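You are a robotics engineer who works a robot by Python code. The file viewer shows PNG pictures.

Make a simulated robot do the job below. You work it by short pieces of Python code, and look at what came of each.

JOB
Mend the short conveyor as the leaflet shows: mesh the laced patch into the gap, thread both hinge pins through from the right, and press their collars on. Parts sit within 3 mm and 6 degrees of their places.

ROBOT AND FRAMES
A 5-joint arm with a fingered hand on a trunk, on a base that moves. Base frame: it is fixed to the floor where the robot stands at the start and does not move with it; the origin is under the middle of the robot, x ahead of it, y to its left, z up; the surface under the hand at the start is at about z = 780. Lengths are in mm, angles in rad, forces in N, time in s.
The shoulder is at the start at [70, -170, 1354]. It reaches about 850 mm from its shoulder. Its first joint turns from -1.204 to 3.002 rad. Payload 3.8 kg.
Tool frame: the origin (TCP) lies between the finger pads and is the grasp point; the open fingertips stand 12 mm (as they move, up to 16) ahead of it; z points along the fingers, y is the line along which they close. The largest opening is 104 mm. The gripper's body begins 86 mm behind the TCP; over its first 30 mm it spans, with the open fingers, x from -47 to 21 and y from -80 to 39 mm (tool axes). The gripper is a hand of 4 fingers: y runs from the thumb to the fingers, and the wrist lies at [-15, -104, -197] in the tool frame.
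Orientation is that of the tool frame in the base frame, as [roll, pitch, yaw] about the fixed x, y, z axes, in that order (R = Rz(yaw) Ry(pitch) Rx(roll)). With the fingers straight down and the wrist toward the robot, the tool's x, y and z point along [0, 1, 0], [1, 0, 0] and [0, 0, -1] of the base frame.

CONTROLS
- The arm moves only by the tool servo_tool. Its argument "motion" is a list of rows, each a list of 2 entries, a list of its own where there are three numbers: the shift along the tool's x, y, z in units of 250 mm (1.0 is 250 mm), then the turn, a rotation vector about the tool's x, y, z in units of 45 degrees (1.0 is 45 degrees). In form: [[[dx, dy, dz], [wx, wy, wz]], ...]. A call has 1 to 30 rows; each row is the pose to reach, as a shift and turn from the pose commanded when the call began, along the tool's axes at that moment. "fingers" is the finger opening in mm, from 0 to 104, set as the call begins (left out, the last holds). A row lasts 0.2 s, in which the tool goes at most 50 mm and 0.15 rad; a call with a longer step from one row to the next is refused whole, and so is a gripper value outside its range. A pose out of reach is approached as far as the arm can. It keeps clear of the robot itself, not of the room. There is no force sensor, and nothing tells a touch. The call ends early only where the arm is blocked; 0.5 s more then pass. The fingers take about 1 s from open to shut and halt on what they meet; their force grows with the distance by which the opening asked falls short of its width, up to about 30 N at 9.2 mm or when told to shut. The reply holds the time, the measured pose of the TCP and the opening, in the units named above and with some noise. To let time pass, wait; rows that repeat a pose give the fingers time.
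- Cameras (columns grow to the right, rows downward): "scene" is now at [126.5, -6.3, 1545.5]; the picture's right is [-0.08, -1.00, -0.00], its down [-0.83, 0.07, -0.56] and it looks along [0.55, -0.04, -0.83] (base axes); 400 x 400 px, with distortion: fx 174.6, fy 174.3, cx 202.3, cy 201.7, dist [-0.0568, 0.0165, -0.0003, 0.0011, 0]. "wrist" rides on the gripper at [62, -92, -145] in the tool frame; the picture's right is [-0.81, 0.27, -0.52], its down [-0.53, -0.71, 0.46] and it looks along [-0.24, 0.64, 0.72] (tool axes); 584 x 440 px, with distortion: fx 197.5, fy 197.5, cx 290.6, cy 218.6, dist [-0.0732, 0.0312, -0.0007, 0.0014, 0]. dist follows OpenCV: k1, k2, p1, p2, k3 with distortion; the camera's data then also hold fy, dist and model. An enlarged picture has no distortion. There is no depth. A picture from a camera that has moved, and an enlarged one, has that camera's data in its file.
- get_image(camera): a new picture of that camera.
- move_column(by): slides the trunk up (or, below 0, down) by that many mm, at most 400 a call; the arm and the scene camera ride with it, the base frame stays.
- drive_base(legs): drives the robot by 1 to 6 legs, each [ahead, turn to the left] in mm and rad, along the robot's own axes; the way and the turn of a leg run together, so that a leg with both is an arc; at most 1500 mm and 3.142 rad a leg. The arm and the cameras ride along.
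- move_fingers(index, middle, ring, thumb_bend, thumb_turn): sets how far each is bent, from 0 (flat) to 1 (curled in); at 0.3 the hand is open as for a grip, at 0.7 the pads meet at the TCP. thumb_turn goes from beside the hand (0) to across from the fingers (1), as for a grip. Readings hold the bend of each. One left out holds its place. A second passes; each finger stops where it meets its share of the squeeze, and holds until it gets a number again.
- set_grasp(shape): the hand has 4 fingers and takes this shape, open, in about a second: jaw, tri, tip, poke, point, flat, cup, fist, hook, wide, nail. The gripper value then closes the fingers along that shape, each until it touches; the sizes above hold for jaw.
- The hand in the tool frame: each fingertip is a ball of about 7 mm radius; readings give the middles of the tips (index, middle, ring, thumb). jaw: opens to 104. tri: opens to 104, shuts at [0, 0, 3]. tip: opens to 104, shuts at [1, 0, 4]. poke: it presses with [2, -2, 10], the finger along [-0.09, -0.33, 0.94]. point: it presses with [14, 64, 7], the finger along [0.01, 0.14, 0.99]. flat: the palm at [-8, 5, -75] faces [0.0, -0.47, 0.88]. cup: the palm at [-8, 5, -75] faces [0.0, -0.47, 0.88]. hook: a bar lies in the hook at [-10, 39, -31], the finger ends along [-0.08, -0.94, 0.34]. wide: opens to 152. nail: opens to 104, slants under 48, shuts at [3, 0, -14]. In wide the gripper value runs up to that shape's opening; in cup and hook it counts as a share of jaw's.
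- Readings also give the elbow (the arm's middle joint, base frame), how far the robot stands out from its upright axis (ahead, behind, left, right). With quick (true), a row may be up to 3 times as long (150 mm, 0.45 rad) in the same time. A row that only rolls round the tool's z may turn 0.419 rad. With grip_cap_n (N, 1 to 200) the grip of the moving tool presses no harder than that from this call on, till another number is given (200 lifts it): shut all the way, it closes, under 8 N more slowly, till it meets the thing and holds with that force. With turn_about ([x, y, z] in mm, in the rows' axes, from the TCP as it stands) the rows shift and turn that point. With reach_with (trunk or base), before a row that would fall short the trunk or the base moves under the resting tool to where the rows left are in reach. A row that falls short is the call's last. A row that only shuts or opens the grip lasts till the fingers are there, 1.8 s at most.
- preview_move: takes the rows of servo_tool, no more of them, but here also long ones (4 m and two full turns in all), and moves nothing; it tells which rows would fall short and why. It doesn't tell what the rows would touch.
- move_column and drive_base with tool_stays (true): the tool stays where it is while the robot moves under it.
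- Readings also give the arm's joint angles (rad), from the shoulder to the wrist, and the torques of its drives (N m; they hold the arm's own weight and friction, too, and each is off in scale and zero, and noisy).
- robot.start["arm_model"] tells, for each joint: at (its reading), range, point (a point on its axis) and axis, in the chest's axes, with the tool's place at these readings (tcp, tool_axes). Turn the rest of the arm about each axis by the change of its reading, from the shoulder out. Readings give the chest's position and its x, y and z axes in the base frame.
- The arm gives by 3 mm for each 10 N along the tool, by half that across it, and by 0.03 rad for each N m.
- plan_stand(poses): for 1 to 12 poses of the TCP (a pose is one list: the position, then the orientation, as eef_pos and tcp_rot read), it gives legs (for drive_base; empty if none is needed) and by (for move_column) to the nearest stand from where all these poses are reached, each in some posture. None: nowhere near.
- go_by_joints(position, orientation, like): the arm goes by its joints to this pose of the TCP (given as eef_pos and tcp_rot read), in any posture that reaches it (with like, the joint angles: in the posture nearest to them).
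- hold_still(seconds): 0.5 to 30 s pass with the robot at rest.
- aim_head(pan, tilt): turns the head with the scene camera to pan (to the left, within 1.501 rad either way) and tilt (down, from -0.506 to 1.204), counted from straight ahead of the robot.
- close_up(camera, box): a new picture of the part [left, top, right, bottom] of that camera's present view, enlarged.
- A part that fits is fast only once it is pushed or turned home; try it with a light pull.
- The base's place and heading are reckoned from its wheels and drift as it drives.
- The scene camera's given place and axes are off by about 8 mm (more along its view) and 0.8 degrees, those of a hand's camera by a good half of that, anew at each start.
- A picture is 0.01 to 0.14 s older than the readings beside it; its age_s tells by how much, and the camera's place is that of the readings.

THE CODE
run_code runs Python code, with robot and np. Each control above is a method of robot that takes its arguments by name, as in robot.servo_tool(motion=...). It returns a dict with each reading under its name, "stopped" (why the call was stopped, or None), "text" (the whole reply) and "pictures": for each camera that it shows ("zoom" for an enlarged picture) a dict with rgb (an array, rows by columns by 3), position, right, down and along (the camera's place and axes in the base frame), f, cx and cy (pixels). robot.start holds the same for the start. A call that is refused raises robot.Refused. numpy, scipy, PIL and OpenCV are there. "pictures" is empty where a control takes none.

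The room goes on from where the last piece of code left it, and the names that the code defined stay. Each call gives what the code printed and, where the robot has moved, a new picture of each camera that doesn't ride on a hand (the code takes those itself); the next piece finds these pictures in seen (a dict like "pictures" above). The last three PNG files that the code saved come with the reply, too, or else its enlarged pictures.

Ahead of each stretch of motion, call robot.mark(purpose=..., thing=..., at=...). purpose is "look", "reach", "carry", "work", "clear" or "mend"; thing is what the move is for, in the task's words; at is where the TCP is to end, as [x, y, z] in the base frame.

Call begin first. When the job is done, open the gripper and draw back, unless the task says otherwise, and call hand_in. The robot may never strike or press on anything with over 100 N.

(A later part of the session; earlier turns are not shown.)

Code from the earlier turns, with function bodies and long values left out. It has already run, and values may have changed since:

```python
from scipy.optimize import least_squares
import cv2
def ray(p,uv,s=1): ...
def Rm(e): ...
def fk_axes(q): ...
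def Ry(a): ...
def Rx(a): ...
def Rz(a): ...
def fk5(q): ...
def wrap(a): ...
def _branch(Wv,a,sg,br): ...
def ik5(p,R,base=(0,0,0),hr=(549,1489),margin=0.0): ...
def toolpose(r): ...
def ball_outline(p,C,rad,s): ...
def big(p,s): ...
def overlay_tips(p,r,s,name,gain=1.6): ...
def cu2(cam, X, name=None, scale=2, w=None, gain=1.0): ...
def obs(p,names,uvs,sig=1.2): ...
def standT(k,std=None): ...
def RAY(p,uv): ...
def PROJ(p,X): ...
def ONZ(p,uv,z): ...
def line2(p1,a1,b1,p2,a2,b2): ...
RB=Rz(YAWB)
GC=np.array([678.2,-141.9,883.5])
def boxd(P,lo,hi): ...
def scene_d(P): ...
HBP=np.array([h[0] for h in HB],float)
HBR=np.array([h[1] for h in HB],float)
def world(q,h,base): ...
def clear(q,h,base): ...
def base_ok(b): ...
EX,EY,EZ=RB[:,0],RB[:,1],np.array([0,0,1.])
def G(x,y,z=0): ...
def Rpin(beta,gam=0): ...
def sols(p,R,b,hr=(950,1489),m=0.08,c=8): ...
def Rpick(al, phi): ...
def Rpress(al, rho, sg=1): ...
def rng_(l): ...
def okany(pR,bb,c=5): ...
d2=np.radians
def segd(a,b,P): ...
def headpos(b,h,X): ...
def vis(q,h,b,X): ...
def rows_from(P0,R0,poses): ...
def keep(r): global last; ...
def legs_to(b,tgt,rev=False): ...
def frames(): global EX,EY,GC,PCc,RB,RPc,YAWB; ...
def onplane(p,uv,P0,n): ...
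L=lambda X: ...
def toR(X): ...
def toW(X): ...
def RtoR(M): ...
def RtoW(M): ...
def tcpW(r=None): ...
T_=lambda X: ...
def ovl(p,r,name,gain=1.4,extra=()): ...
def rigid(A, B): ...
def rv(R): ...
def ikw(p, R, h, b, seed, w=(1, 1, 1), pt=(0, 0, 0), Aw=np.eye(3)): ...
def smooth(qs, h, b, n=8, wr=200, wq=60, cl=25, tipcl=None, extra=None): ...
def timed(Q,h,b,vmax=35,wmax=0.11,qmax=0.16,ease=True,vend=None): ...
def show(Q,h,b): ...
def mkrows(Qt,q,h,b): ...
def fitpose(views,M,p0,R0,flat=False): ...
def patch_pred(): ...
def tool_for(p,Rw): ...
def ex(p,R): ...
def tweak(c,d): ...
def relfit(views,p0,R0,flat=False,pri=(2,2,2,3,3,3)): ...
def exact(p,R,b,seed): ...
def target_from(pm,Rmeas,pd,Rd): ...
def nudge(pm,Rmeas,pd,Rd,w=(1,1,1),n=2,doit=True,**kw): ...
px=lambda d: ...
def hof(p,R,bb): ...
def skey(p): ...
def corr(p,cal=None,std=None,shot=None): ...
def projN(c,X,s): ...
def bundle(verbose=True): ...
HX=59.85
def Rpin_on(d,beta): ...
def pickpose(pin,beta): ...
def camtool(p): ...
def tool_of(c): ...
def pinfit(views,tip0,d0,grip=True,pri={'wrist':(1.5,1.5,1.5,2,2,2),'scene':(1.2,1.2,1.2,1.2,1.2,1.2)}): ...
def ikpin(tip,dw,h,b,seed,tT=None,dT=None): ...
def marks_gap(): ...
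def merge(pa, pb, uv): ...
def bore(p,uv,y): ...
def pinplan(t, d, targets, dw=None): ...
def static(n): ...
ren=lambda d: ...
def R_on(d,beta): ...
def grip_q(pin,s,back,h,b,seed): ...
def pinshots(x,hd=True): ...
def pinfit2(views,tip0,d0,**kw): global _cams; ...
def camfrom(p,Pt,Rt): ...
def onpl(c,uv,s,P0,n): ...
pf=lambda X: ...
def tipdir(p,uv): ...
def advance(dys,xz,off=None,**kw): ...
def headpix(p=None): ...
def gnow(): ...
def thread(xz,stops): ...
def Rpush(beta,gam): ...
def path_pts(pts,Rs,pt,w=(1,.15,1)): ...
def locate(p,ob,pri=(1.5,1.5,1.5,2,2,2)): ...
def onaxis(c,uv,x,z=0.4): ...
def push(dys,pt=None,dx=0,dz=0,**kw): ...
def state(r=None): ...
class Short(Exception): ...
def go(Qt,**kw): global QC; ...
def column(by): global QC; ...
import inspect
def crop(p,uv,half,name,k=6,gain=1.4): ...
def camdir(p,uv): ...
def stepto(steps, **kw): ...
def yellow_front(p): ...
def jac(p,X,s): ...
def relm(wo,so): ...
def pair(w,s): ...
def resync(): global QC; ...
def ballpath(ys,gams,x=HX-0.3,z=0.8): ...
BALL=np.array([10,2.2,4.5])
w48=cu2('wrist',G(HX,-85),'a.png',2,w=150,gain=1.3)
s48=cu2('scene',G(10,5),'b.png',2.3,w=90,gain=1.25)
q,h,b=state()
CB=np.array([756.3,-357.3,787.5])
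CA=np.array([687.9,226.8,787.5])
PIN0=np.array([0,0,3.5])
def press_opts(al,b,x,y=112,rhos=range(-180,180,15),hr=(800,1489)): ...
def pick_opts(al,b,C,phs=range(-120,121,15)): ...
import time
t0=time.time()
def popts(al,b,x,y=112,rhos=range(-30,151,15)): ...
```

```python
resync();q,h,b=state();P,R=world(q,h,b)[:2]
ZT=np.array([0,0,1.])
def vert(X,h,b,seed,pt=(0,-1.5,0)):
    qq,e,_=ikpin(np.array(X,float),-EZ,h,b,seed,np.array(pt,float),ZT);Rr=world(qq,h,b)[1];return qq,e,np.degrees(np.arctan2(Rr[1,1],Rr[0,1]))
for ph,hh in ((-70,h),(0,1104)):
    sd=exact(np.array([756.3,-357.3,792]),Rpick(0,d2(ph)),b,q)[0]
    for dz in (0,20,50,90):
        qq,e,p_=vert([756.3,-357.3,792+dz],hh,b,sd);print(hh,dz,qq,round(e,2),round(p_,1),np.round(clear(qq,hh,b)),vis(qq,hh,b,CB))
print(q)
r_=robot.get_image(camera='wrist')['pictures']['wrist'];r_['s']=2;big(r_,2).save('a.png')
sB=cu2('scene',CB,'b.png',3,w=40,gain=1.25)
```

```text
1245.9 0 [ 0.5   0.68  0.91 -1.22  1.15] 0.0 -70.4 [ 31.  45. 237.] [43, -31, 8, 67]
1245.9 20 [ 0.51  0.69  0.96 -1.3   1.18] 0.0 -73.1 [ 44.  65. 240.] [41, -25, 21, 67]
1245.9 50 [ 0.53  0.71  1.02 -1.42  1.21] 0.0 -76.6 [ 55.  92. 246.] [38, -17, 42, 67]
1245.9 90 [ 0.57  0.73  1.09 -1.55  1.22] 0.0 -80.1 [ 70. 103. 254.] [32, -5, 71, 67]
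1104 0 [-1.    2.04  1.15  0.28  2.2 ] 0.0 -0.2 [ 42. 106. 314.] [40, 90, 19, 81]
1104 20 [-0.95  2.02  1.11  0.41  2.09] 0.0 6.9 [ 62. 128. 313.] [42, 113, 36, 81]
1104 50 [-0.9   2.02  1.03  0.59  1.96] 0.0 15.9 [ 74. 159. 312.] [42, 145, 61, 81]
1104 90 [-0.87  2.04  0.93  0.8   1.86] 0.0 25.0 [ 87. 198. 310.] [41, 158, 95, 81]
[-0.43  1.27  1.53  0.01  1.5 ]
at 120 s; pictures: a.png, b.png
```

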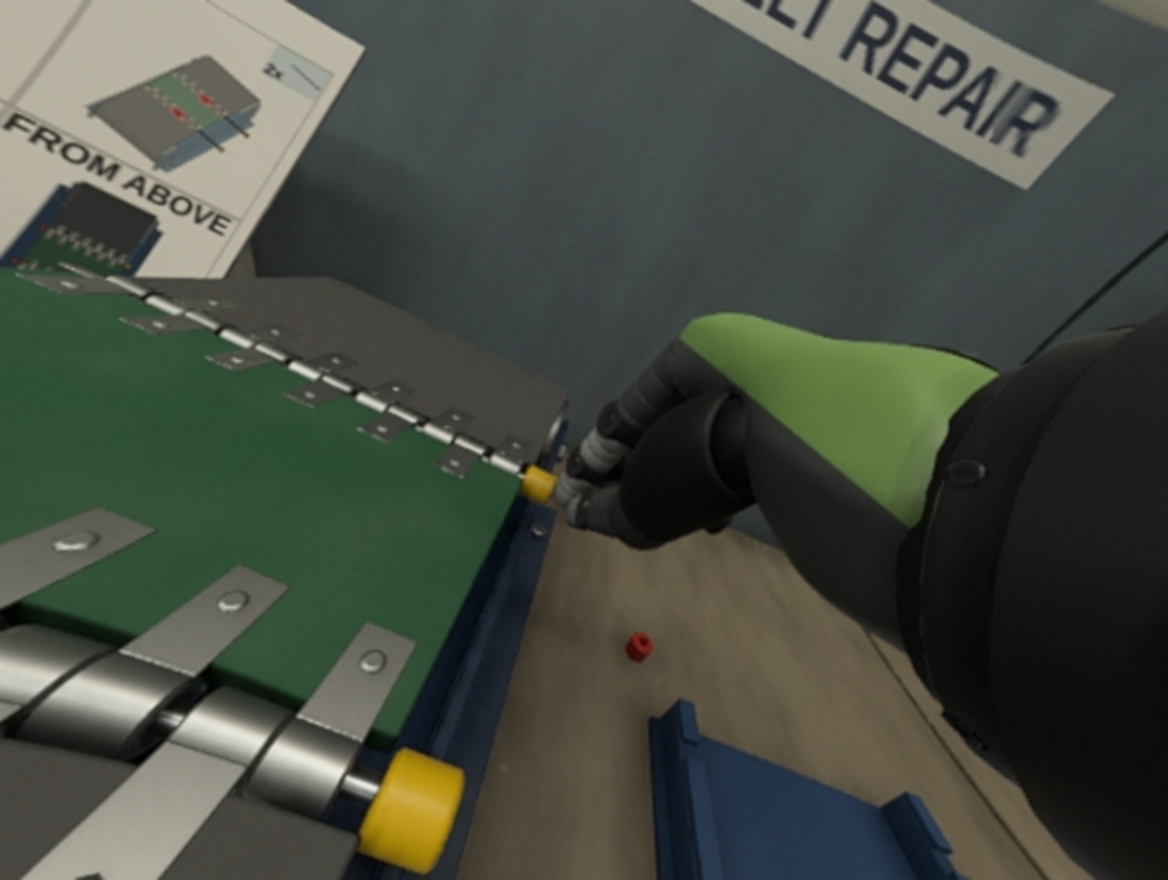

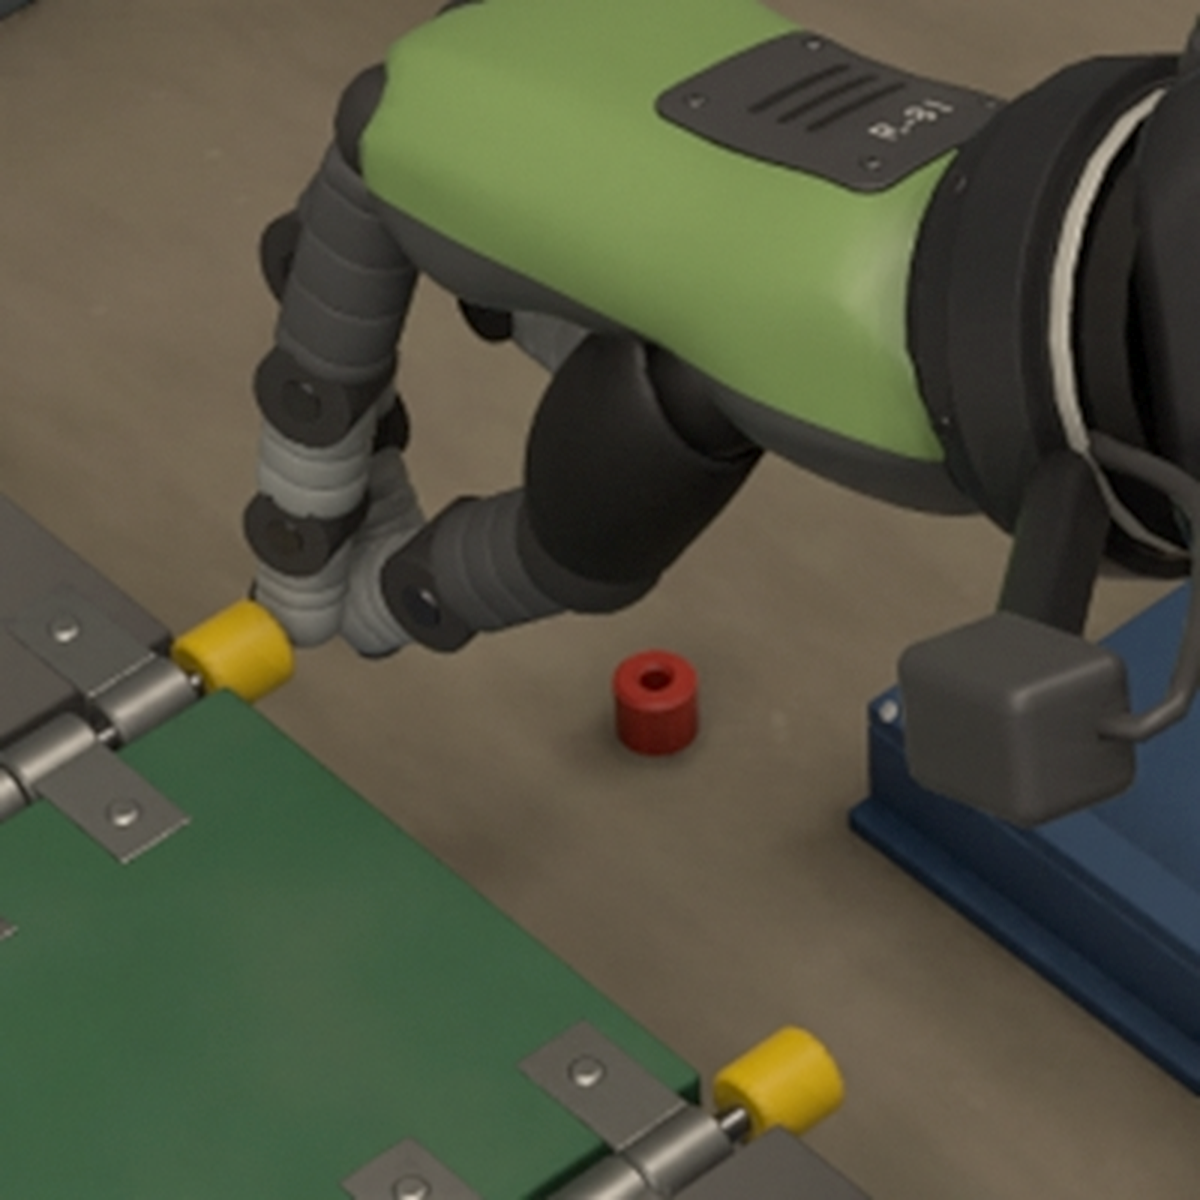

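```python
wB=cu2('wrist',CB+[0,0,3],'a.png',2,w=97,gain=1.3)
print(PROJ(wB,CB+[0,0,6]))
B3=np.array([125,330,d2(40)])
for x_,rho in ((HX,60),(-HX,60)):
    R_=Rpress(0,d2(rho));print([(qq.round(2),round(hh)) for qq,hh in ik5(G(x_,112,.8)-R_@PIN0,R_,B3,(900,1470),0.1)])
for ph in (-60,-30,0,15,30,45,60): print(ph,[(qq.round(2),round(hh)) for qq,hh in ik5(CA+[0,0,4],Rpick(0,d2(ph)),B3,(900,1470),0.1)])
```

```text
[606.11 547.29]
[(array([-0.15,  0.96,  1.47, -1.69, -0.61]), 1261)]
[(array([-0.52,  0.92,  1.78, -1.79, -0.32]), 1304)]
-60 []
-30 [(array([-0.25,  0.66,  1.85, -1.44,  1.44]), 1286)]
0 [(array([-0.23,  0.52,  1.34, -0.66,  0.94]), 1422)]
15 [(array([-1.02,  1.75,  2.01, -0.7 ,  2.12]), 1220)]
30 [(array([-0.94,  1.61,  1.93, -0.46,  1.75]), 1229)]
45 [(array([-0.93,  1.59,  1.83, -0.21,  1.52]), 1234)]
60 [(array([-0.94,  1.64,  1.74,  0.04,  1.35]), 1230)]
at 120 s; pictures: a.png
```

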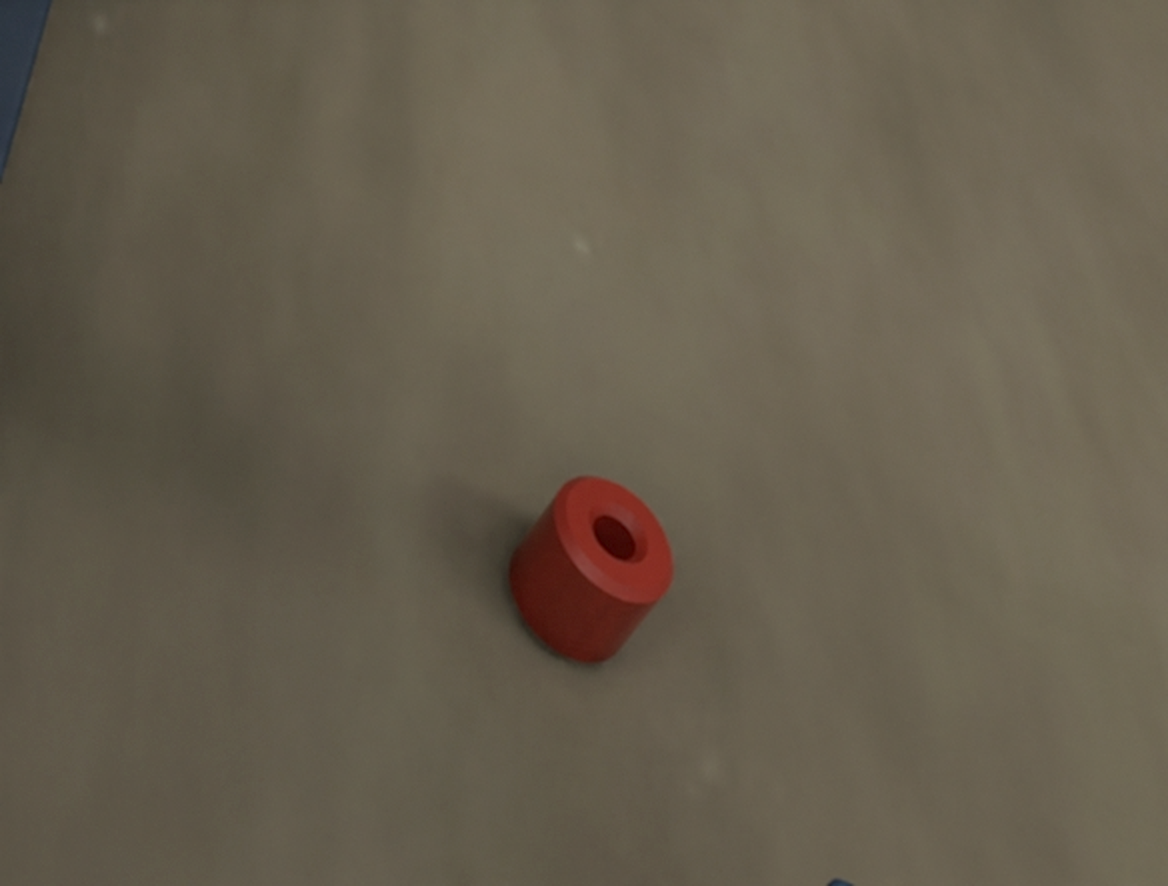

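```python
from scipy.spatial import ConvexHull
def redmap(p,k=4):
    a=cv2.resize(p['rgb'].astype(np.float32),None,fx=k,fy=k,interpolation=cv2.INTER_CUBIC);a=cv2.GaussianBlur(a,(0,0),k*0.5)
    return (a[...,0]-1.25*a[...,1])/(a[...,0]+a[...,1]+20)
def redpts(p,near=None,th=None,k=4):
    m=redmap(p,k);n,lab,stt,cen=cv2.connectedComponentsWithStats((m>0.16).astype(np.uint8))
    sc=p['s'];cen2=(cen+.5)/k*sc-.5
    i=1+np.argmax(stt[1:,4]) if near is None else min([j for j in range(1,n) if stt[j,4]>800],key=lambda j:np.linalg.norm(cen2[j]-near))
    if th is None: th=0.5*(np.median(m[lab==i])+np.median(m[(cv2.dilate((lab==i).astype(np.uint8),np.ones((41,41)))>0)&(cv2.dilate((lab==i).astype(np.uint8),np.ones((21,21)))==0)]))
    mk=((m>th)&(cv2.dilate((lab==i).astype(np.uint8),np.ones((15,15)))>0)).astype(np.uint8)
    cn=max(cv2.findContours(mk,cv2.RETR_EXTERNAL,cv2.CHAIN_APPROX_NONE)[0],key=len)[::6,0].astype(float)
    return (cn+.5)/k*sc-.5
def cylpts(C,a,D,L,ch=0.8):
    e1=np.cross(a,[1,0,0.1]);e1/=np.linalg.norm(e1);e2=np.cross(a,e1);t=np.linspace(0,2*np.pi,72,endpoint=False);ring=np.outer(np.cos(t),e1)+np.outer(np.sin(t),e2)
    return np.vstack([C+a*z+ring*r_ for z,r_ in ((-L/2,D/2-ch),(-L/2+ch,D/2),(L/2-ch,D/2),(L/2,D/2-ch))])
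def projN(c,X,s):
    Y=X-c['position'];u=(Y@c['right'])/(Y@c['along'])*c['f']+c['cx'];v=(Y@c['down'])/(Y@c['along'])*c['f']+c['cy'];return (np.c_[u,v]+.5)*s-.5
def sdist(c,s,X,pts):
    E=ConvexHull(projN(c,X,s)).equations;return (pts@E[:,:2].T+E[:,2]).max(1)
print(projN(corr(wB),CB[None],2),PROJ(wB,CB))
cwB=dict(wB);cw48=locate(w48,{'cf5':(638,396),'cf4':(408,288),'qf5':(402,461),'qf4':(118,330),'cf3':(171,179)})
def samecam(p,c):
    o=dict(corr(p));o.update({k:c[k] for k in ('position','right','down','along')});return o
print('same pose?',np.abs(np.array(corr(wB)['along'])-corr(w48)['along']).max(),np.abs(np.array(corr(sB)['along'])-corr(s48)['along']).max())
print(corr(wB)['along'],corr(w48)['along'])
```

```text
[[580.46 580.29]] [580.46 580.29]
  locate rms 0.75 [-0.1 -0.3 -1.4 -0.3 -1.3  1.9]
same pose? 0.0 0.0
[ 0.92 -0.1  -0.38] [ 0.92 -0.1  -0.38]
at 120 s; pictures: none, as the robot has not moved
```

```python
cs48=locate(s48,{'cf5':(567,303),'cf4':(509,339),'cf3':(449,376),'cf2':(387,413),'cf1':(323,452),'cf0':(257,493),'cn5':(775,519),'cn4':(715,563),'cn3':(653,606),'cn2':(588,652),'cn1':(520,699),'cn0':(451,749)})
cwB=samecam(wB,cw48);csB=samecam(sB,cs48)
pw,ps=redpts(wB),redpts(sB);print(len(pw),len(ps))
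def f(x):
    X=cylpts(x[:3],EZ,x[3],x[4]);return np.r_[sdist(cwB,2,X,pw)/1.5,sdist(csB,3,X,ps)/1.5]
s_=least_squares(f,np.r_[CB,14,12.5],loss='soft_l1');print(s_.x,'rms',np.sqrt((s_.fun**2).mean()),'bottom',s_.x[2]-s_.x[4]/2,'top',s_.x[2]+s_.x[4]/2)
def f1(x,c,s,pts):
    X=cylpts(np.r_[x[:2],780+x[3]/2],EZ,x[2],x[3]);return sdist(c,s,X,pts)
for c,s,pts in ((cwB,2,pw),(csB,3,ps)):
    s_=least_squares(f1,np.r_[CB[:2],14,12.5],args=(c,s,pts));print('on z=780:',s_.x,np.sqrt((s_.fun**2).mean()))
```

```text
locate rms 0.31 [-0.6  0.4  0.6  0.2 -0.6 -0.3]
153 65
[ 754.6  -356.    790.84   14.16   12.96] rms 0.6113365015264557 bottom 784.3609109047812 top 797.3245647642046
on z=780: [ 758.55 -358.53   14.5    13.17] 0.7356884179593746
on z=780: [ 758.22 -359.26   14.19   13.05] 0.7079311222605488
at 120 s; pictures: none, as the robot has not moved
```

```python
CD,CL=14.2,13.0
resync();q,h,b=state();P,R=world(q,h,b)[:2]
qb,e,dr=ikw(P+R@BALL-22*EY+3*EZ,Rpush(26,8),h,b,q,w=(1,.15,1),pt=BALL,Aw=RB)
sd=exact(np.array([756.3,-357.3,792]),Rpick(0,d2(-70)),b,q)[0]
qa,e,ph=vert([757.5,-358.4,842],h,b,sd);print(qb,qa,e,ph)
Qp=np.vstack([q,smooth([qb,qa],h,b,n=7,cl=40)])
Q=timed(Qp,h,b,vmax=25,wmax=0.10,qmax=0.13)
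for x in Q:
    P_,R_=world(x,h,b)[:2];print(((P_-GC)@RB).round(0),x,np.round(clear(x,h,b)),'cam',((P_+R_@[62,-92,-145]-GC)@RB).round(0))
print(robot.preview_move(motion=mkrows(Q,q,h,b))['text'])
```

```text
[-0.48  1.35  1.53 -0.05  1.54] [ 0.53  0.71  1.02 -1.41  1.2 ] 8.715842197092036e-07 -76.34852237660313
[  56. -142.    5.] [-0.47  1.33  1.53 -0.02  1.53] [ 43. 105. 297.] cam [ -92. -107.  106.]
[  58. -156.    4.] [-0.47  1.34  1.54 -0.11  1.54] [ 51. 106. 298.] cam [ -86. -108.  105.]
[  60. -159.   -2.] [-0.43  1.28  1.57 -0.23  1.53] [ 46.  92. 292.] cam [-79. -97.  98.]
[  63. -164.   -6.] [-0.39  1.22  1.59 -0.34  1.51] [ 44.  81. 286.] cam [-71. -89.  92.]
[  65. -169.  -11.] [-0.34  1.16  1.6  -0.45  1.48] [ 42.  71. 279.] cam [-61. -82.  88.]
[  68. -176.  -16.] [-0.28  1.1   1.6  -0.56  1.45] [ 43.  64. 271.] cam [-50. -77.  83.]
[  71. -180.  -19.] [-0.22  1.04  1.6  -0.67  1.42] [ 42.  58. 262.] cam [-36. -71.  81.]
[  74. -185.  -22.] [-0.15  0.99  1.59 -0.78  1.38] [ 40.  56. 254.] cam [-21. -68.  80.]
[  77. -191.  -26.] [-0.08  0.94  1.56 -0.88  1.35] [ 40.  57. 246.] cam [ -4. -66.  80.]
[  80. -195.  -29.] [-0.01  0.89  1.53 -0.97  1.32] [ 39.  59. 240.] cam [ 14. -66.  82.]
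[  83. -198.  -32.] [ 0.07  0.85  1.48 -1.06  1.29] [ 40.  63. 235.] cam [ 32. -67.  84.]
[  86. -201.  -36.] [ 0.15  0.81  1.43 -1.14  1.26] [ 40.  67. 232.] cam [ 50. -70.  86.]
[  88. -204.  -38.] [ 0.23  0.78  1.36 -1.22  1.24] [ 42.  72. 231.] cam [ 68. -74.  89.]
[  90. -207.  -41.] [ 0.31  0.76  1.29 -1.28  1.23] [ 45.  74. 233.] cam [ 85. -81.  91.]
[  91. -209.  -43.] [ 0.38  0.74  1.2  -1.34  1.22] [ 49.  79. 236.] cam [101. -89.  94.]
[  92. -212.  -45.] [ 0.47  0.72  1.1  -1.38  1.21] [ 53.  85. 241.] cam [ 116. -100.   97.]
[  92. -213.  -46.] [ 0.51  0.71  1.04 -1.4   1.2 ] [ 55.  90. 245.] cam [ 124. -106.   98.]
[  92. -214.  -46.] [ 0.53  0.71  1.02 -1.41  1.2 ] [ 56.  93. 246.] cam [ 127. -109.   99.]
every row is in reach
fingertips at the last pose, as now bent (base frame): [[749.0, -358.0, 838.0], [732.0, -364.0, 839.0], [714.0, -361.0, 908.0], [739.0, -355.0, 840.0]]
at 120 s; pictures: scene
```

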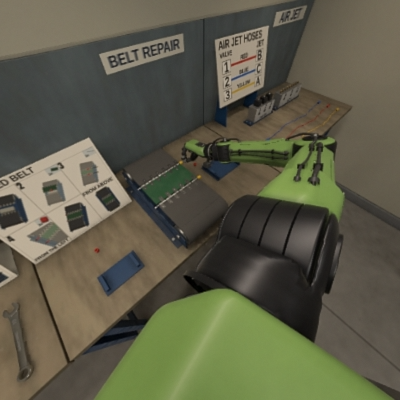

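```python
robot.mark(purpose='reach',thing='first collar',at=[757.5,-358.4,791.0])
r=go(Q,fingers=34)
P,R=tcpW();print(P,r['fingertips'])
w49=cu2('wrist',(CB+P)/2,'a.png',2,w=130,gain=1.3)
r_=robot.get_image(camera='wrist')['pictures']['wrist'];r_['s']=2;big(r_,2).save('b.png')
s49=cu2('scene',G(10,5),'c.png',2.3,w=90,gain=1.25)
```

```text
stopped None t 123.7 eef [741.2, -357.2, 842.2] [-3.14, -0.003, 0.251] gap 33.5 q [0.541, 0.707, 0.0, 1.002, 0.0, -1.4, 1.197] base [116.0, 133.2, 0.212] chest [117.6, 132.3, 1245.6]
joint error [  8.7  -2.3 -13.3   9.8  -4.4] mrad; read - aim [2.26 0.61 0.5 ]
[ 760.22 -359.15  842.2 ] [[7.7, 23.9, 4.2], [-9.0, 24.1, 4.6], [-24.7, -6.4, -55.4], [-0.3, -24.7, 3.3]]
at 124 s; pictures: scene, a.png, b.png, c.png
```

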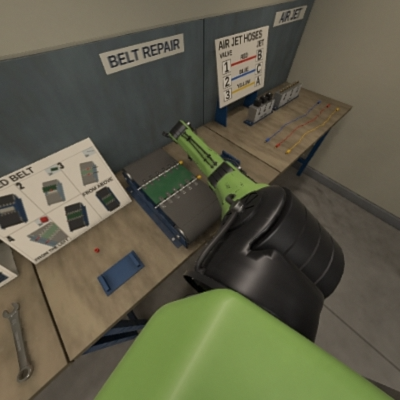

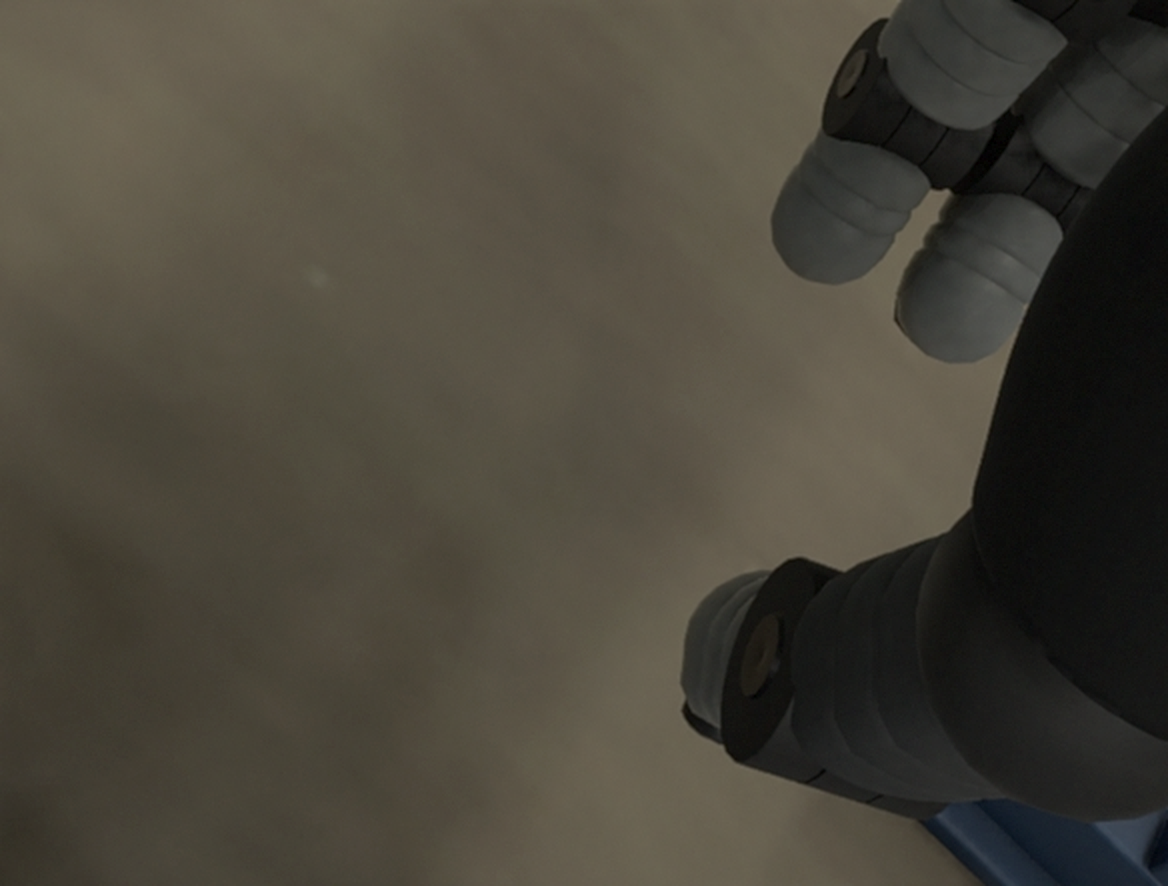

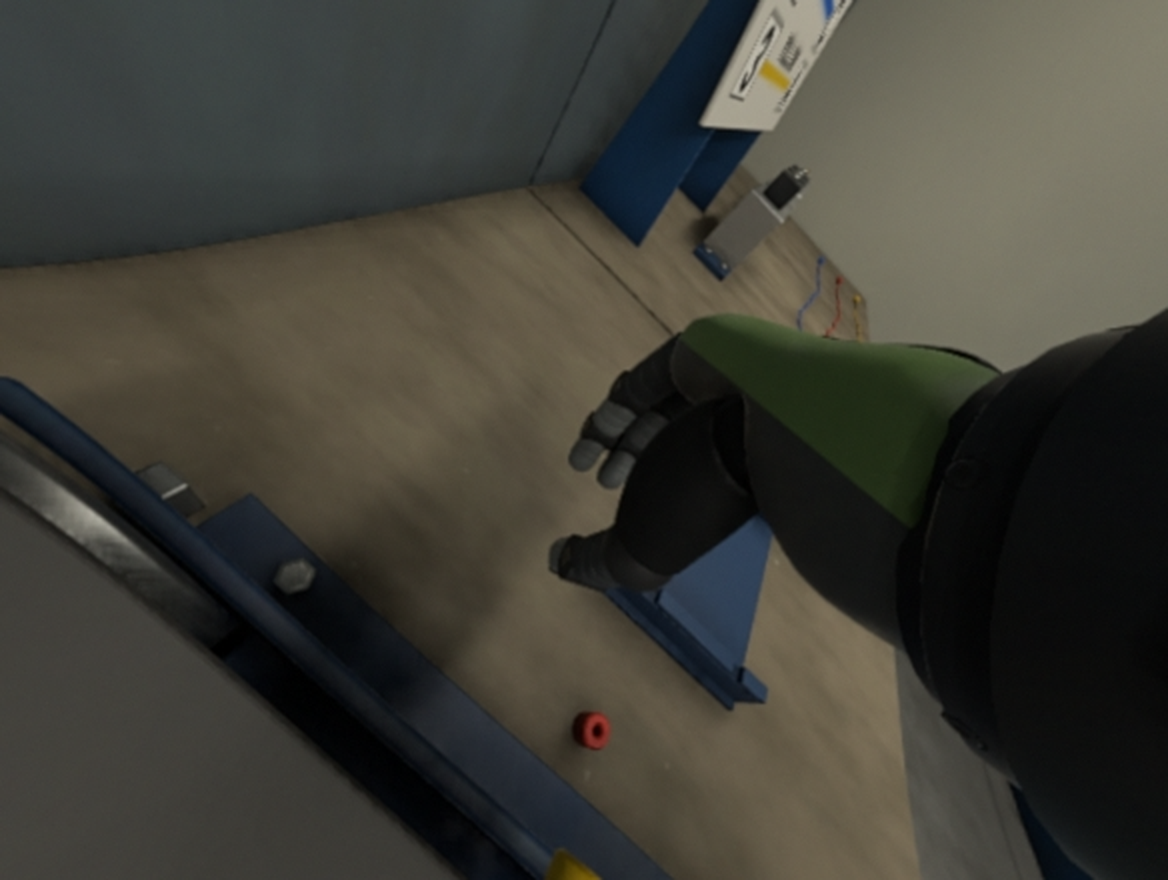

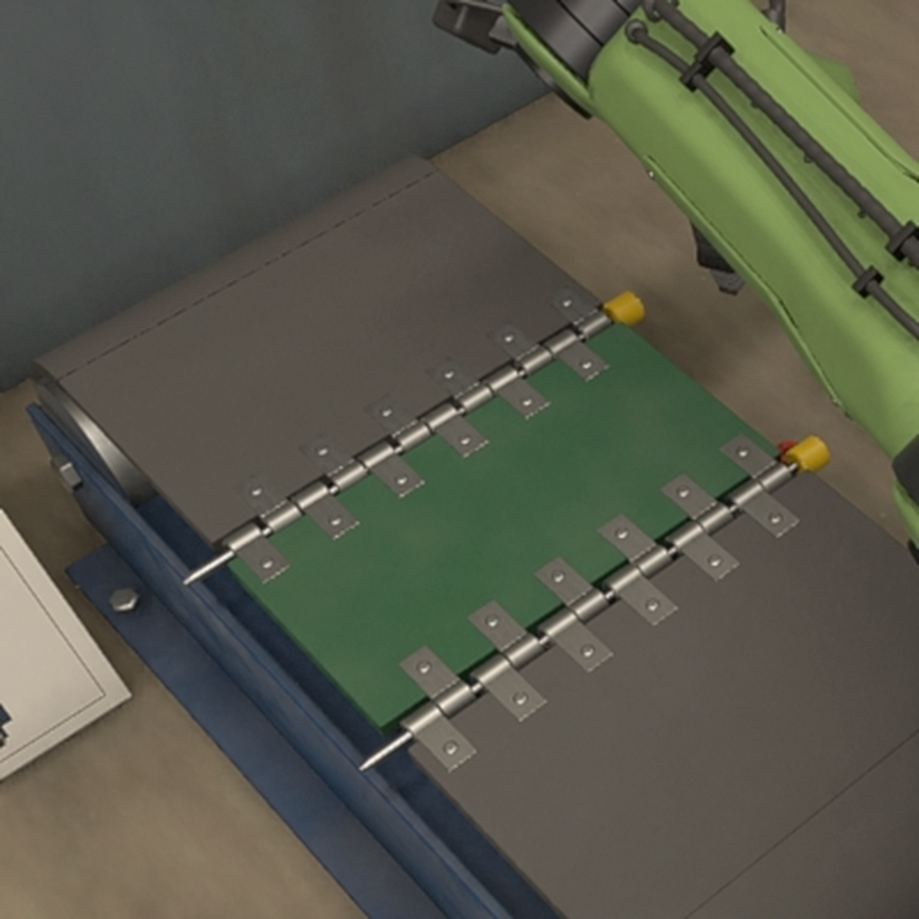

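```python
print('old place in w49',PROJ(w49,CB))
wB2=cu2('wrist',(296,366),'a.png',2,w=97,gain=1.3)
pw=redpts(wB2);c=corr(wB2)
uv=pw.mean(0);o,dd=ray(c,uv,2);X0=o+dd*((786.5-o[2])/dd[2]);print(X0,(X0-GC)@RB)
s_=least_squares(f1,np.r_[X0[:2],14.2,13],args=(c,2,pw));print('on z=780:',s_.x,np.sqrt((s_.fun**2).mean()))
sB2=cu2('scene',X0,'b.png',3,w=40,gain=1.25);print(PROJ(sB2,X0))
sA=cu2('scene',CA,'c.png',2,w=66,gain=1.25);print(PROJ(sA,CA))
```

```text
old place in w49 [632.6  617.76]
[ 681.57 -303.68  786.5 ] [  13.73 -160.35 -101.49]
on z=780: [ 682.05 -304.32   14.15   14.19] 4.520850106123708
[670.2  708.42]
[428.68 477.41]
at 124 s; pictures: a.png, b.png, c.png
```

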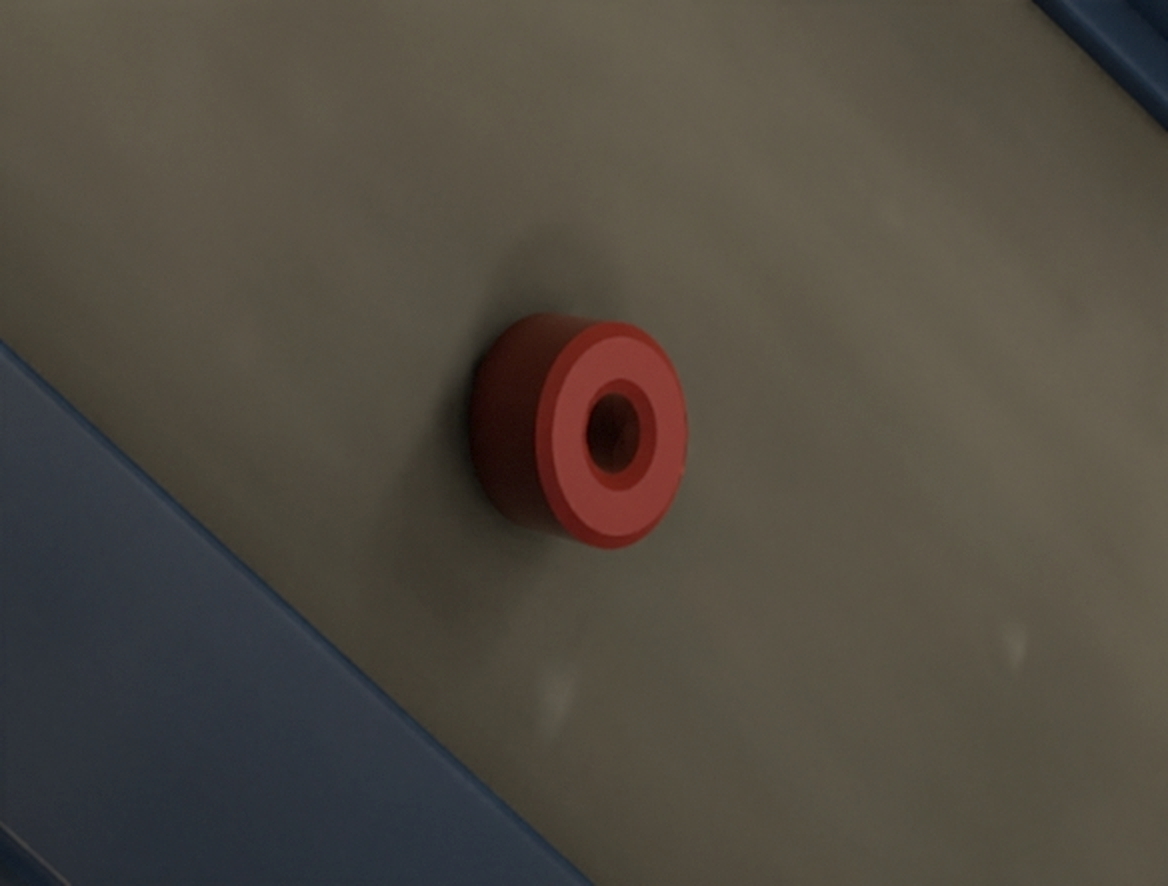

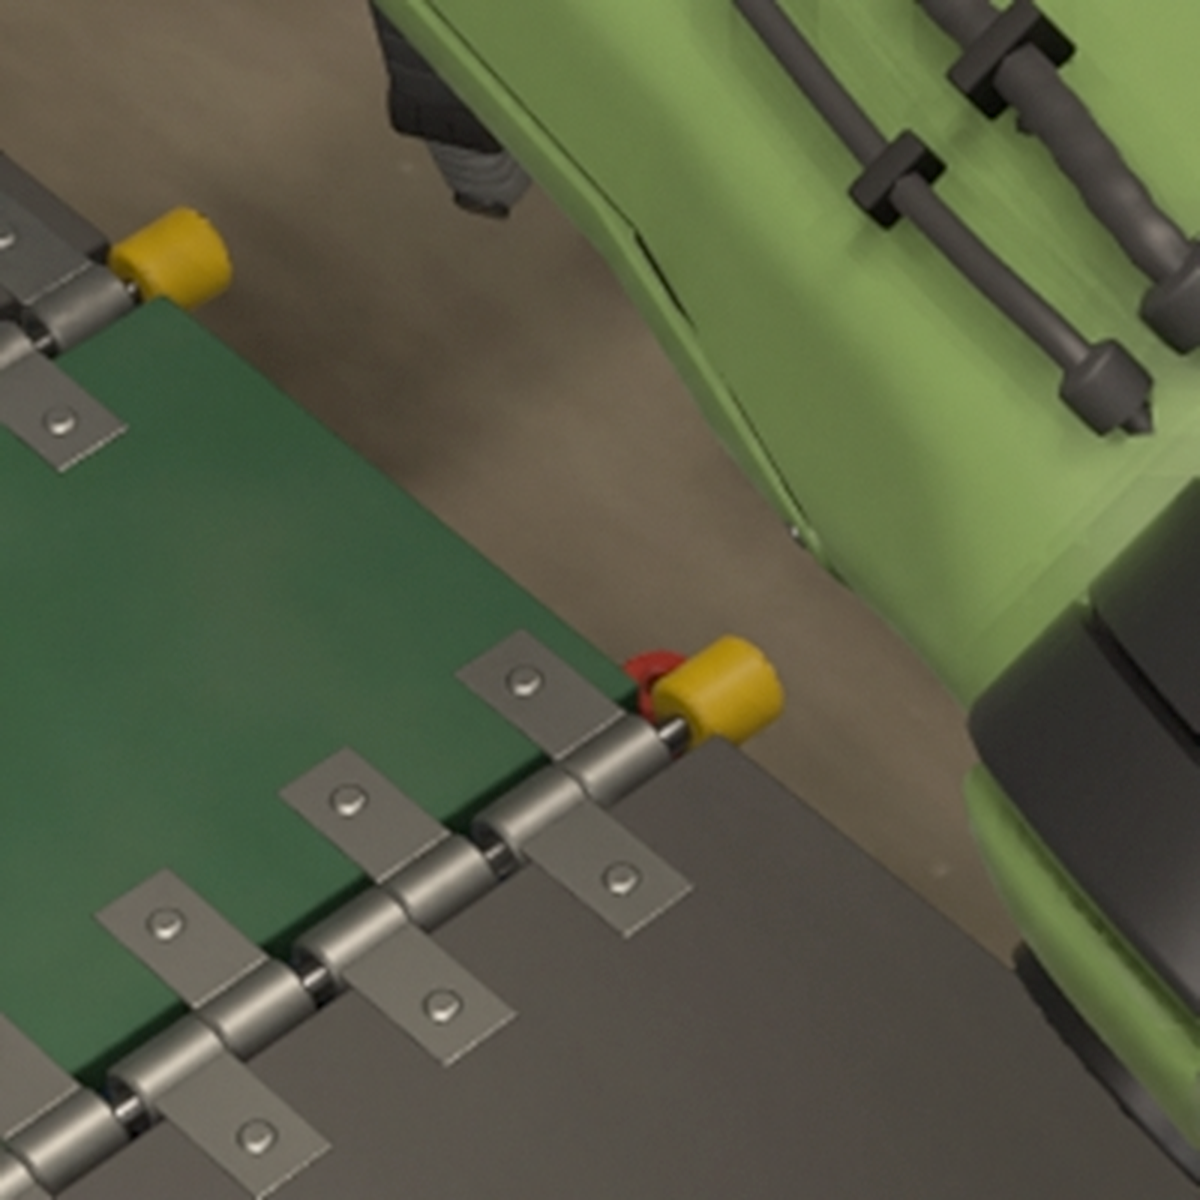

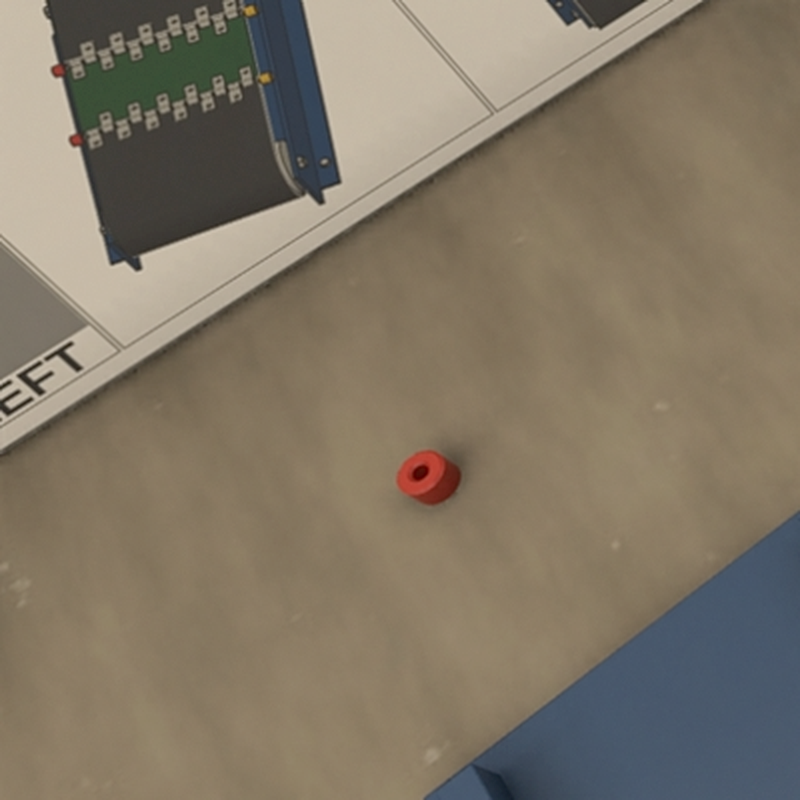

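```python
_sd0=scene_d
def scene_d(P):
    L=(P-[GC[0],GC[1],0])@RB
    return np.min([_sd0(P),boxd(L,[-68,-115,880],[-52,118,897]),boxd(L,[52,-115,880],[68,118,897]),boxd(P,[595,-535,780],[722,-355,812]),boxd(P,[505,120,780],[600,280,808])],axis=0)
print(np.c_[HBP,HBR])
CB=np.array([682.0,-304.2,786.5])
resync();q,h,b=state()
for ph in range(-60,91,10):
    R_=Rpick(0,d2(ph))
    for qq,hh in ik5(CB+[0,0,5],R_,b,(900,1489),0.08):
        P_,Rr=world(qq,hh,b)[:2];dh=scene_d(P_+HBP@Rr.T)-HBR
        print(ph,round(hh),qq,np.round(clear(qq,hh,b)),dh.round(),vis(qq,hh,b,CB))
```

```text
[[ -29.   22.  -85.   20.]
 [ -29.    0. -105.   22.]
 [ -29.  -35. -118.   25.]
 [ -29.   25.  -45.   15.]
 [   5.   22.  -85.   20.]
 [   5.    0. -105.   22.]
 [   5.  -35. -118.   25.]
 [   5.   25.  -45.   15.]
 [   0.  -45.  -85.   22.]
 [   0.  -38.  -50.   17.]
 [ -15.  -62. -142.   42.]
 [ -15. -104. -197.   55.]
 [  65.  -99. -154.   27.]
 [  35.  -90. -150.   20.]]
-60 1344 [ 0.13  0.61  1.16 -1.07  1.23] [ -5.  34. 183.] [47. 52. 16. 14. 45. 33. 10. 25. -0. -5.  0. 37. 31. 34.] [32, -31, -8, 49]
-50 1394 [ 0.17  0.56  0.93 -0.78  1.07] [ -2.  34. 175.] [46. 55. 21. 13. 42. 33. 12. 28.  4. -1. -2. 37. 31. 34.] [29, -27, -20, 44]
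-10 1194 [-1.04  1.93  1.57 -0.24  2.25] [ 15.  47. 317.] [47. 63. 51. 15. 27. 33. 25. 27. 23. 21. 21. 50. 22. 25.] [35, 54, 0, 63]
0 1183 [-0.97  1.87  1.53 -0.09  2.03] [ 18.  56. 317.] [48. 61. 58. 18. 23. 34. 29. 23. 29. 28. 31. 59. 25. 27.] [40, 70, 8, 64]
10 1174 [-0.93  1.84  1.48  0.08  1.86] [ 19.  66. 317.] [50. 59. 66. 21. 21. 34. 34. 19. 36. 35. 40. 69. 29. 35.] [42, 86, 21, 65]
20 1163 [-0.91  1.83  1.41  0.25  1.71] [ 15.  77. 317.] [45. 56. 72. 25. 18. 34. 39. 15. 43. 31. 50. 80. 36. 46.] [43, 102, 26, 66]
30 1148 [-0.9   1.85  1.34  0.43  1.59] [ 11.  88. 316.] [39. 52. 73. 30. 17. 34. 45. 11. 48. 26. 59. 91. 47. 59.] [44, 116, 31, 67]
40 1129 [-0.89  1.88  1.26  0.61  1.48] [  8.  98. 316.] [ 33.  48.  73.  34.  15.  35.  51.   8.  46.  23.  67. 101.  60.  72.] [43, 129, 29, 69]
50 1107 [-0.89  1.92  1.18  0.8   1.38] [  6. 108. 315.] [ 27.  44.  73.  27.  14.  35.  57.   6.  45.  20.  75. 110.  74.  85.] [42, 140, 27, 72]
60 1080 [-0.9   1.96  1.1   0.98  1.28] [  4. 116. 314.] [ 20.  39.  71.  21.  13.  36.  63.   4.  44.  18.  80. 119.  88.  97.] [41, 150, 25, 75]
70 1050 [-0.91  2.02  1.    1.17  1.18] [  4. 115. 312.] [ 14.  34.  67.  14.  13.  37.  68.   4.  43.  16.  80. 122. 102. 108.] [38, 153, 23, 78]
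80 1014 [-0.92  2.08  0.9   1.37  1.08] [  3. 109. 310.] [  9.  29.  62.   8.  13.  38.  69.   3.  43.  15.  78. 121. 106. 109.] [34, 139, 21, 82]
90 972 [-0.93  2.14  0.77  1.58  0.98] [  3.  89. 307.] [  5.  24.  56.   3.  13.  39.  67.   4.  43.  15.  73. 121. 107. 110.] [28, 117, 20, 87]
at 124 s; pictures: none, as the robot has not moved
```

```python
HB=1178.0
sd=exact(CB+[0,0,5],Rpick(0,d2(8)),b,np.array([-0.93,1.84,1.48,0.08,1.86]))[0]
for dz in (0,15,30):
    qq,e,ph=vert(CB+[0,0,5+dz],HB,b,sd);print(dz,qq,round(ph,1),np.round(clear(qq,HB,b)))
qa,e,ph=vert(CB+[0,0,5+15],HB,b,sd)
Qp=smooth([q,qa],h,b,n=9,cl=35)
Q=timed(Qp,h,b,vmax=25,wmax=0.11,qmax=0.14)
for x in Q:
    P_,R_=world(x,h,b)[:2];print(((P_-GC)@RB).round(0),x,np.round(clear(x,h,b)),'cam',((P_+R_@[62,-92,-145]-GC)@RB).round(0))
print(robot.preview_move(motion=mkrows(Q,q,h,b))['text'])
```

```text
0 [-0.95  1.86  1.51 -0.01  1.95] 4.4 [ 19.  60. 317.]
15 [-0.91  1.84  1.42  0.23  1.74] 18.6 [ 15.  86. 317.]
30 [-0.89  1.85  1.35  0.42  1.6 ] 29.1 [ 15. 107. 316.]
[  92. -213.  -47.] [ 0.49  0.71  1.07 -1.38  1.2 ] [ 39.  79. 243.] cam [ 120. -103.   96.]
[  87. -212.  -47.] [ 0.39  0.74  1.19 -1.34  1.2 ] [ 32.  73. 236.] cam [100. -92.  90.]
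[  81. -210.  -47.] [ 0.29  0.76  1.29 -1.29  1.21] [ 28.  64. 232.] cam [ 79. -82.  84.]
[  75. -208.  -46.] [ 0.19  0.79  1.38 -1.23  1.23] [ 26.  58. 231.] cam [ 57. -76.  78.]
[  68. -205.  -45.] [ 0.09  0.83  1.46 -1.15  1.25] [ 29.  50. 232.] cam [ 34. -70.  73.]
[  61. -202.  -44.] [-0.01  0.88  1.53 -1.06  1.27] [ 31.  44. 237.] cam [ 10. -67.  68.]
[  54. -199.  -42.] [-0.11  0.94  1.58 -0.97  1.31] [ 27.  42. 244.] cam [-13. -67.  65.]
[  46. -196.  -40.] [-0.21  1.    1.62 -0.86  1.35] [ 28.  45. 255.] cam [-35. -70.  63.]
[  39. -193.  -37.] [-0.31  1.08  1.64 -0.75  1.41] [ 32.  52. 267.] cam [-56. -75.  64.]
[  32. -192.  -34.] [-0.4   1.17  1.65 -0.64  1.47] [ 34.  60. 279.] cam [-73. -83.  67.]
[  28. -187.  -31.] [-0.5   1.27  1.66 -0.53  1.53] [ 36.  72. 291.] cam [-87. -89.  73.]
[  24. -184.  -28.] [-0.58  1.37  1.64 -0.42  1.59] [ 42.  86. 300.] cam [-95. -98.  80.]
[  22. -180.  -25.] [-0.65  1.46  1.62 -0.31  1.63] [ 46.  99. 307.] cam [-100. -105.   88.]
[  20. -176.  -23.] [-0.72  1.55  1.59 -0.2   1.67] [ 45. 108. 311.] cam [-102. -112.   96.]
[  19. -172.  -21.] [-0.77  1.64  1.55 -0.09  1.7 ] [ 40. 117. 314.] cam [-101. -119.  105.]
[  18. -168.  -19.] [-0.83  1.71  1.51  0.03  1.72] [ 35. 125. 316.] cam [ -99. -125.  114.]
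[  17. -164.  -16.] [-0.87  1.78  1.46  0.14  1.73] [ 30. 134. 316.] cam [ -96. -130.  123.]
[  16. -161.  -15.] [-0.9   1.82  1.43  0.2   1.74] [ 27. 139. 317.] cam [ -93. -133.  129.]
[  16. -160.  -14.] [-0.91  1.84  1.42  0.23  1.74] [ 27. 141. 317.] cam [ -92. -134.  131.]
would fall short: row 17 (row 17: the arm can't take that pose from this posture; short by 7.0 mm and 0.105 rad; another posture of the arm reaches the last pose; with reach_with the robot looks for a place from which the rows are in reach)
fingertips at the last pose, as now bent (base frame): [[682.0, -287.0, 871.0], [688.0, -304.0, 871.0], [664.0, -329.0, 930.0], [638.0, -311.0, 872.0]]
at 124 s; pictures: scene
```

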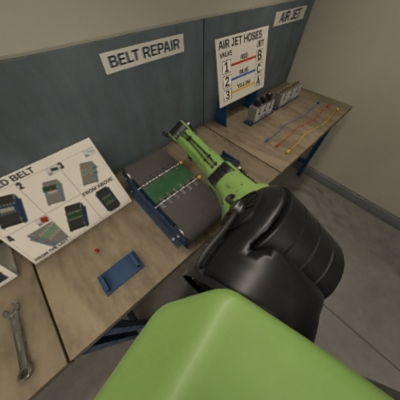

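```python
def J6(q,h,b):
    P0,R0=world(q,h,b)[:2];C=[]
    for i in range(5):
        dq=np.zeros(5);dq[i]=1e-4;P1,R1=world(q+dq,h,b)[:2];C.append(np.r_[(P1-P0)/1000,rv(R1@R0.T)*.25]/1e-4)
    C.append([0,0,1,0,0,0]);return np.array(C).T
for x in list(Q[-8:])+[np.array([-0.424,1.292,1.316,0.145,1.45]),np.array([-0.389,1.267,1.234,0.206,1.428]),np.array([-0.449,1.328,1.258,0.136,1.445]),np.array([-0.452,1.337,1.368,-0.021,1.391])]:
    Jx=J6(x,h,b);print(x,np.linalg.svd(Jx)[1][-2:].round(3).tolist(),np.linalg.svd(Jx[:,:5])[1][-1].round(3),'det %.4f'%np.linalg.det(Jx))
def pv(Q,q,h,b): return robot.preview_move(motion=mkrows(np.array(Q),q,h,b))['text'].split('\n')[0][:150]
for HB in (1160,1170,1178,1190):
  for dz in (0,15):
    qa,e,ph=vert(CB+[0,0,5+dz],HB,b,sd)
    Q_=timed(smooth([q,qa],h,b,n=9,cl=35),h,b,vmax=25,wmax=0.11,qmax=0.14);print(HB,dz,qa,round(ph,1),len(Q_),pv(Q_,q,h,b))
```

```text
[-0.58  1.37  1.64 -0.42  1.59] [0.11, 0.035] 0.065 det 0.0004
[-0.65  1.46  1.62 -0.31  1.63] [0.11, 0.053] 0.07 det 0.0007
[-0.72  1.55  1.59 -0.2   1.67] [0.11, 0.068] 0.078 det 0.0009
[-0.77  1.64  1.55 -0.09  1.7 ] [0.11, 0.082] 0.088 det 0.0010
[-0.83  1.71  1.51  0.03  1.72] [0.111, 0.092] 0.098 det 0.0012
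[-0.87  1.78  1.46  0.14  1.73] [0.118, 0.097] 0.106 det 0.0013
[-0.9   1.82  1.43  0.2   1.74] [0.123, 0.097] 0.109 det 0.0013
[-0.91  1.84  1.42  0.23  1.74] [0.125, 0.097] 0.11 det 0.0013
[-0.42  1.29  1.32  0.14  1.45] [0.112, 0.066] 0.101 det 0.0008
[-0.39  1.27  1.23  0.21  1.43] [0.113, 0.066] 0.1 det 0.0008
[-0.45  1.33  1.26  0.14  1.45] [0.111, 0.065] 0.098 det 0.0008
[-0.45  1.34  1.37 -0.02  1.39] [0.111, 0.055] 0.093 det 0.0007
1160 0 [-0.9   1.84  1.4   0.27  1.71] 20.9 20 would fall short: row 16, 17 (row 16: the arm can't take that pose from this posture; short by 4.0 mm and 0.052 rad; another posture of the arm reache
1160 15 [-0.89  1.85  1.33  0.45  1.58] 31.0 21 would fall short: row 17 (row 17: the arm can't take that pose from this posture; short by 8.0 mm and 0.105 rad; another posture of the arm reaches th
1170 0 [-0.92  1.84  1.46  0.12  1.82] 12.5 18 would fall short: row 16, 17 (row 16: the arm can't take that pose from this posture; short by 6.0 mm and 0.105 rad; another posture of the arm reache
1170 15 [-0.9   1.84  1.38  0.34  1.66] 24.5 20 would fall short: row 16, 17 (row 16: the arm can't take that pose from this posture; short by 5.0 mm and 0.052 rad; another posture of the arm reache
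1178 0 [-0.95  1.86  1.51 -0.01  1.95] 4.4 17 every row is in reach
1178 15 [-0.91  1.84  1.42  0.23  1.74] 18.6 19 would fall short: row 17 (row 17: the arm can't take that pose from this posture; short by 7.0 mm and 0.105 rad; another posture of the arm reaches th
1190 0 [-1.03  1.92  1.56 -0.2   2.2 ] -7.8 16 every row is in reach
1190 15 [-0.94  1.85  1.49  0.04  1.9 ] 7.5 18 would fall short: row 16, 17 (row 16: the arm can't take that pose from this posture; short by 5.0 mm and 0.105 rad; another posture of the arm reache
at 124 s; pictures: scene
```

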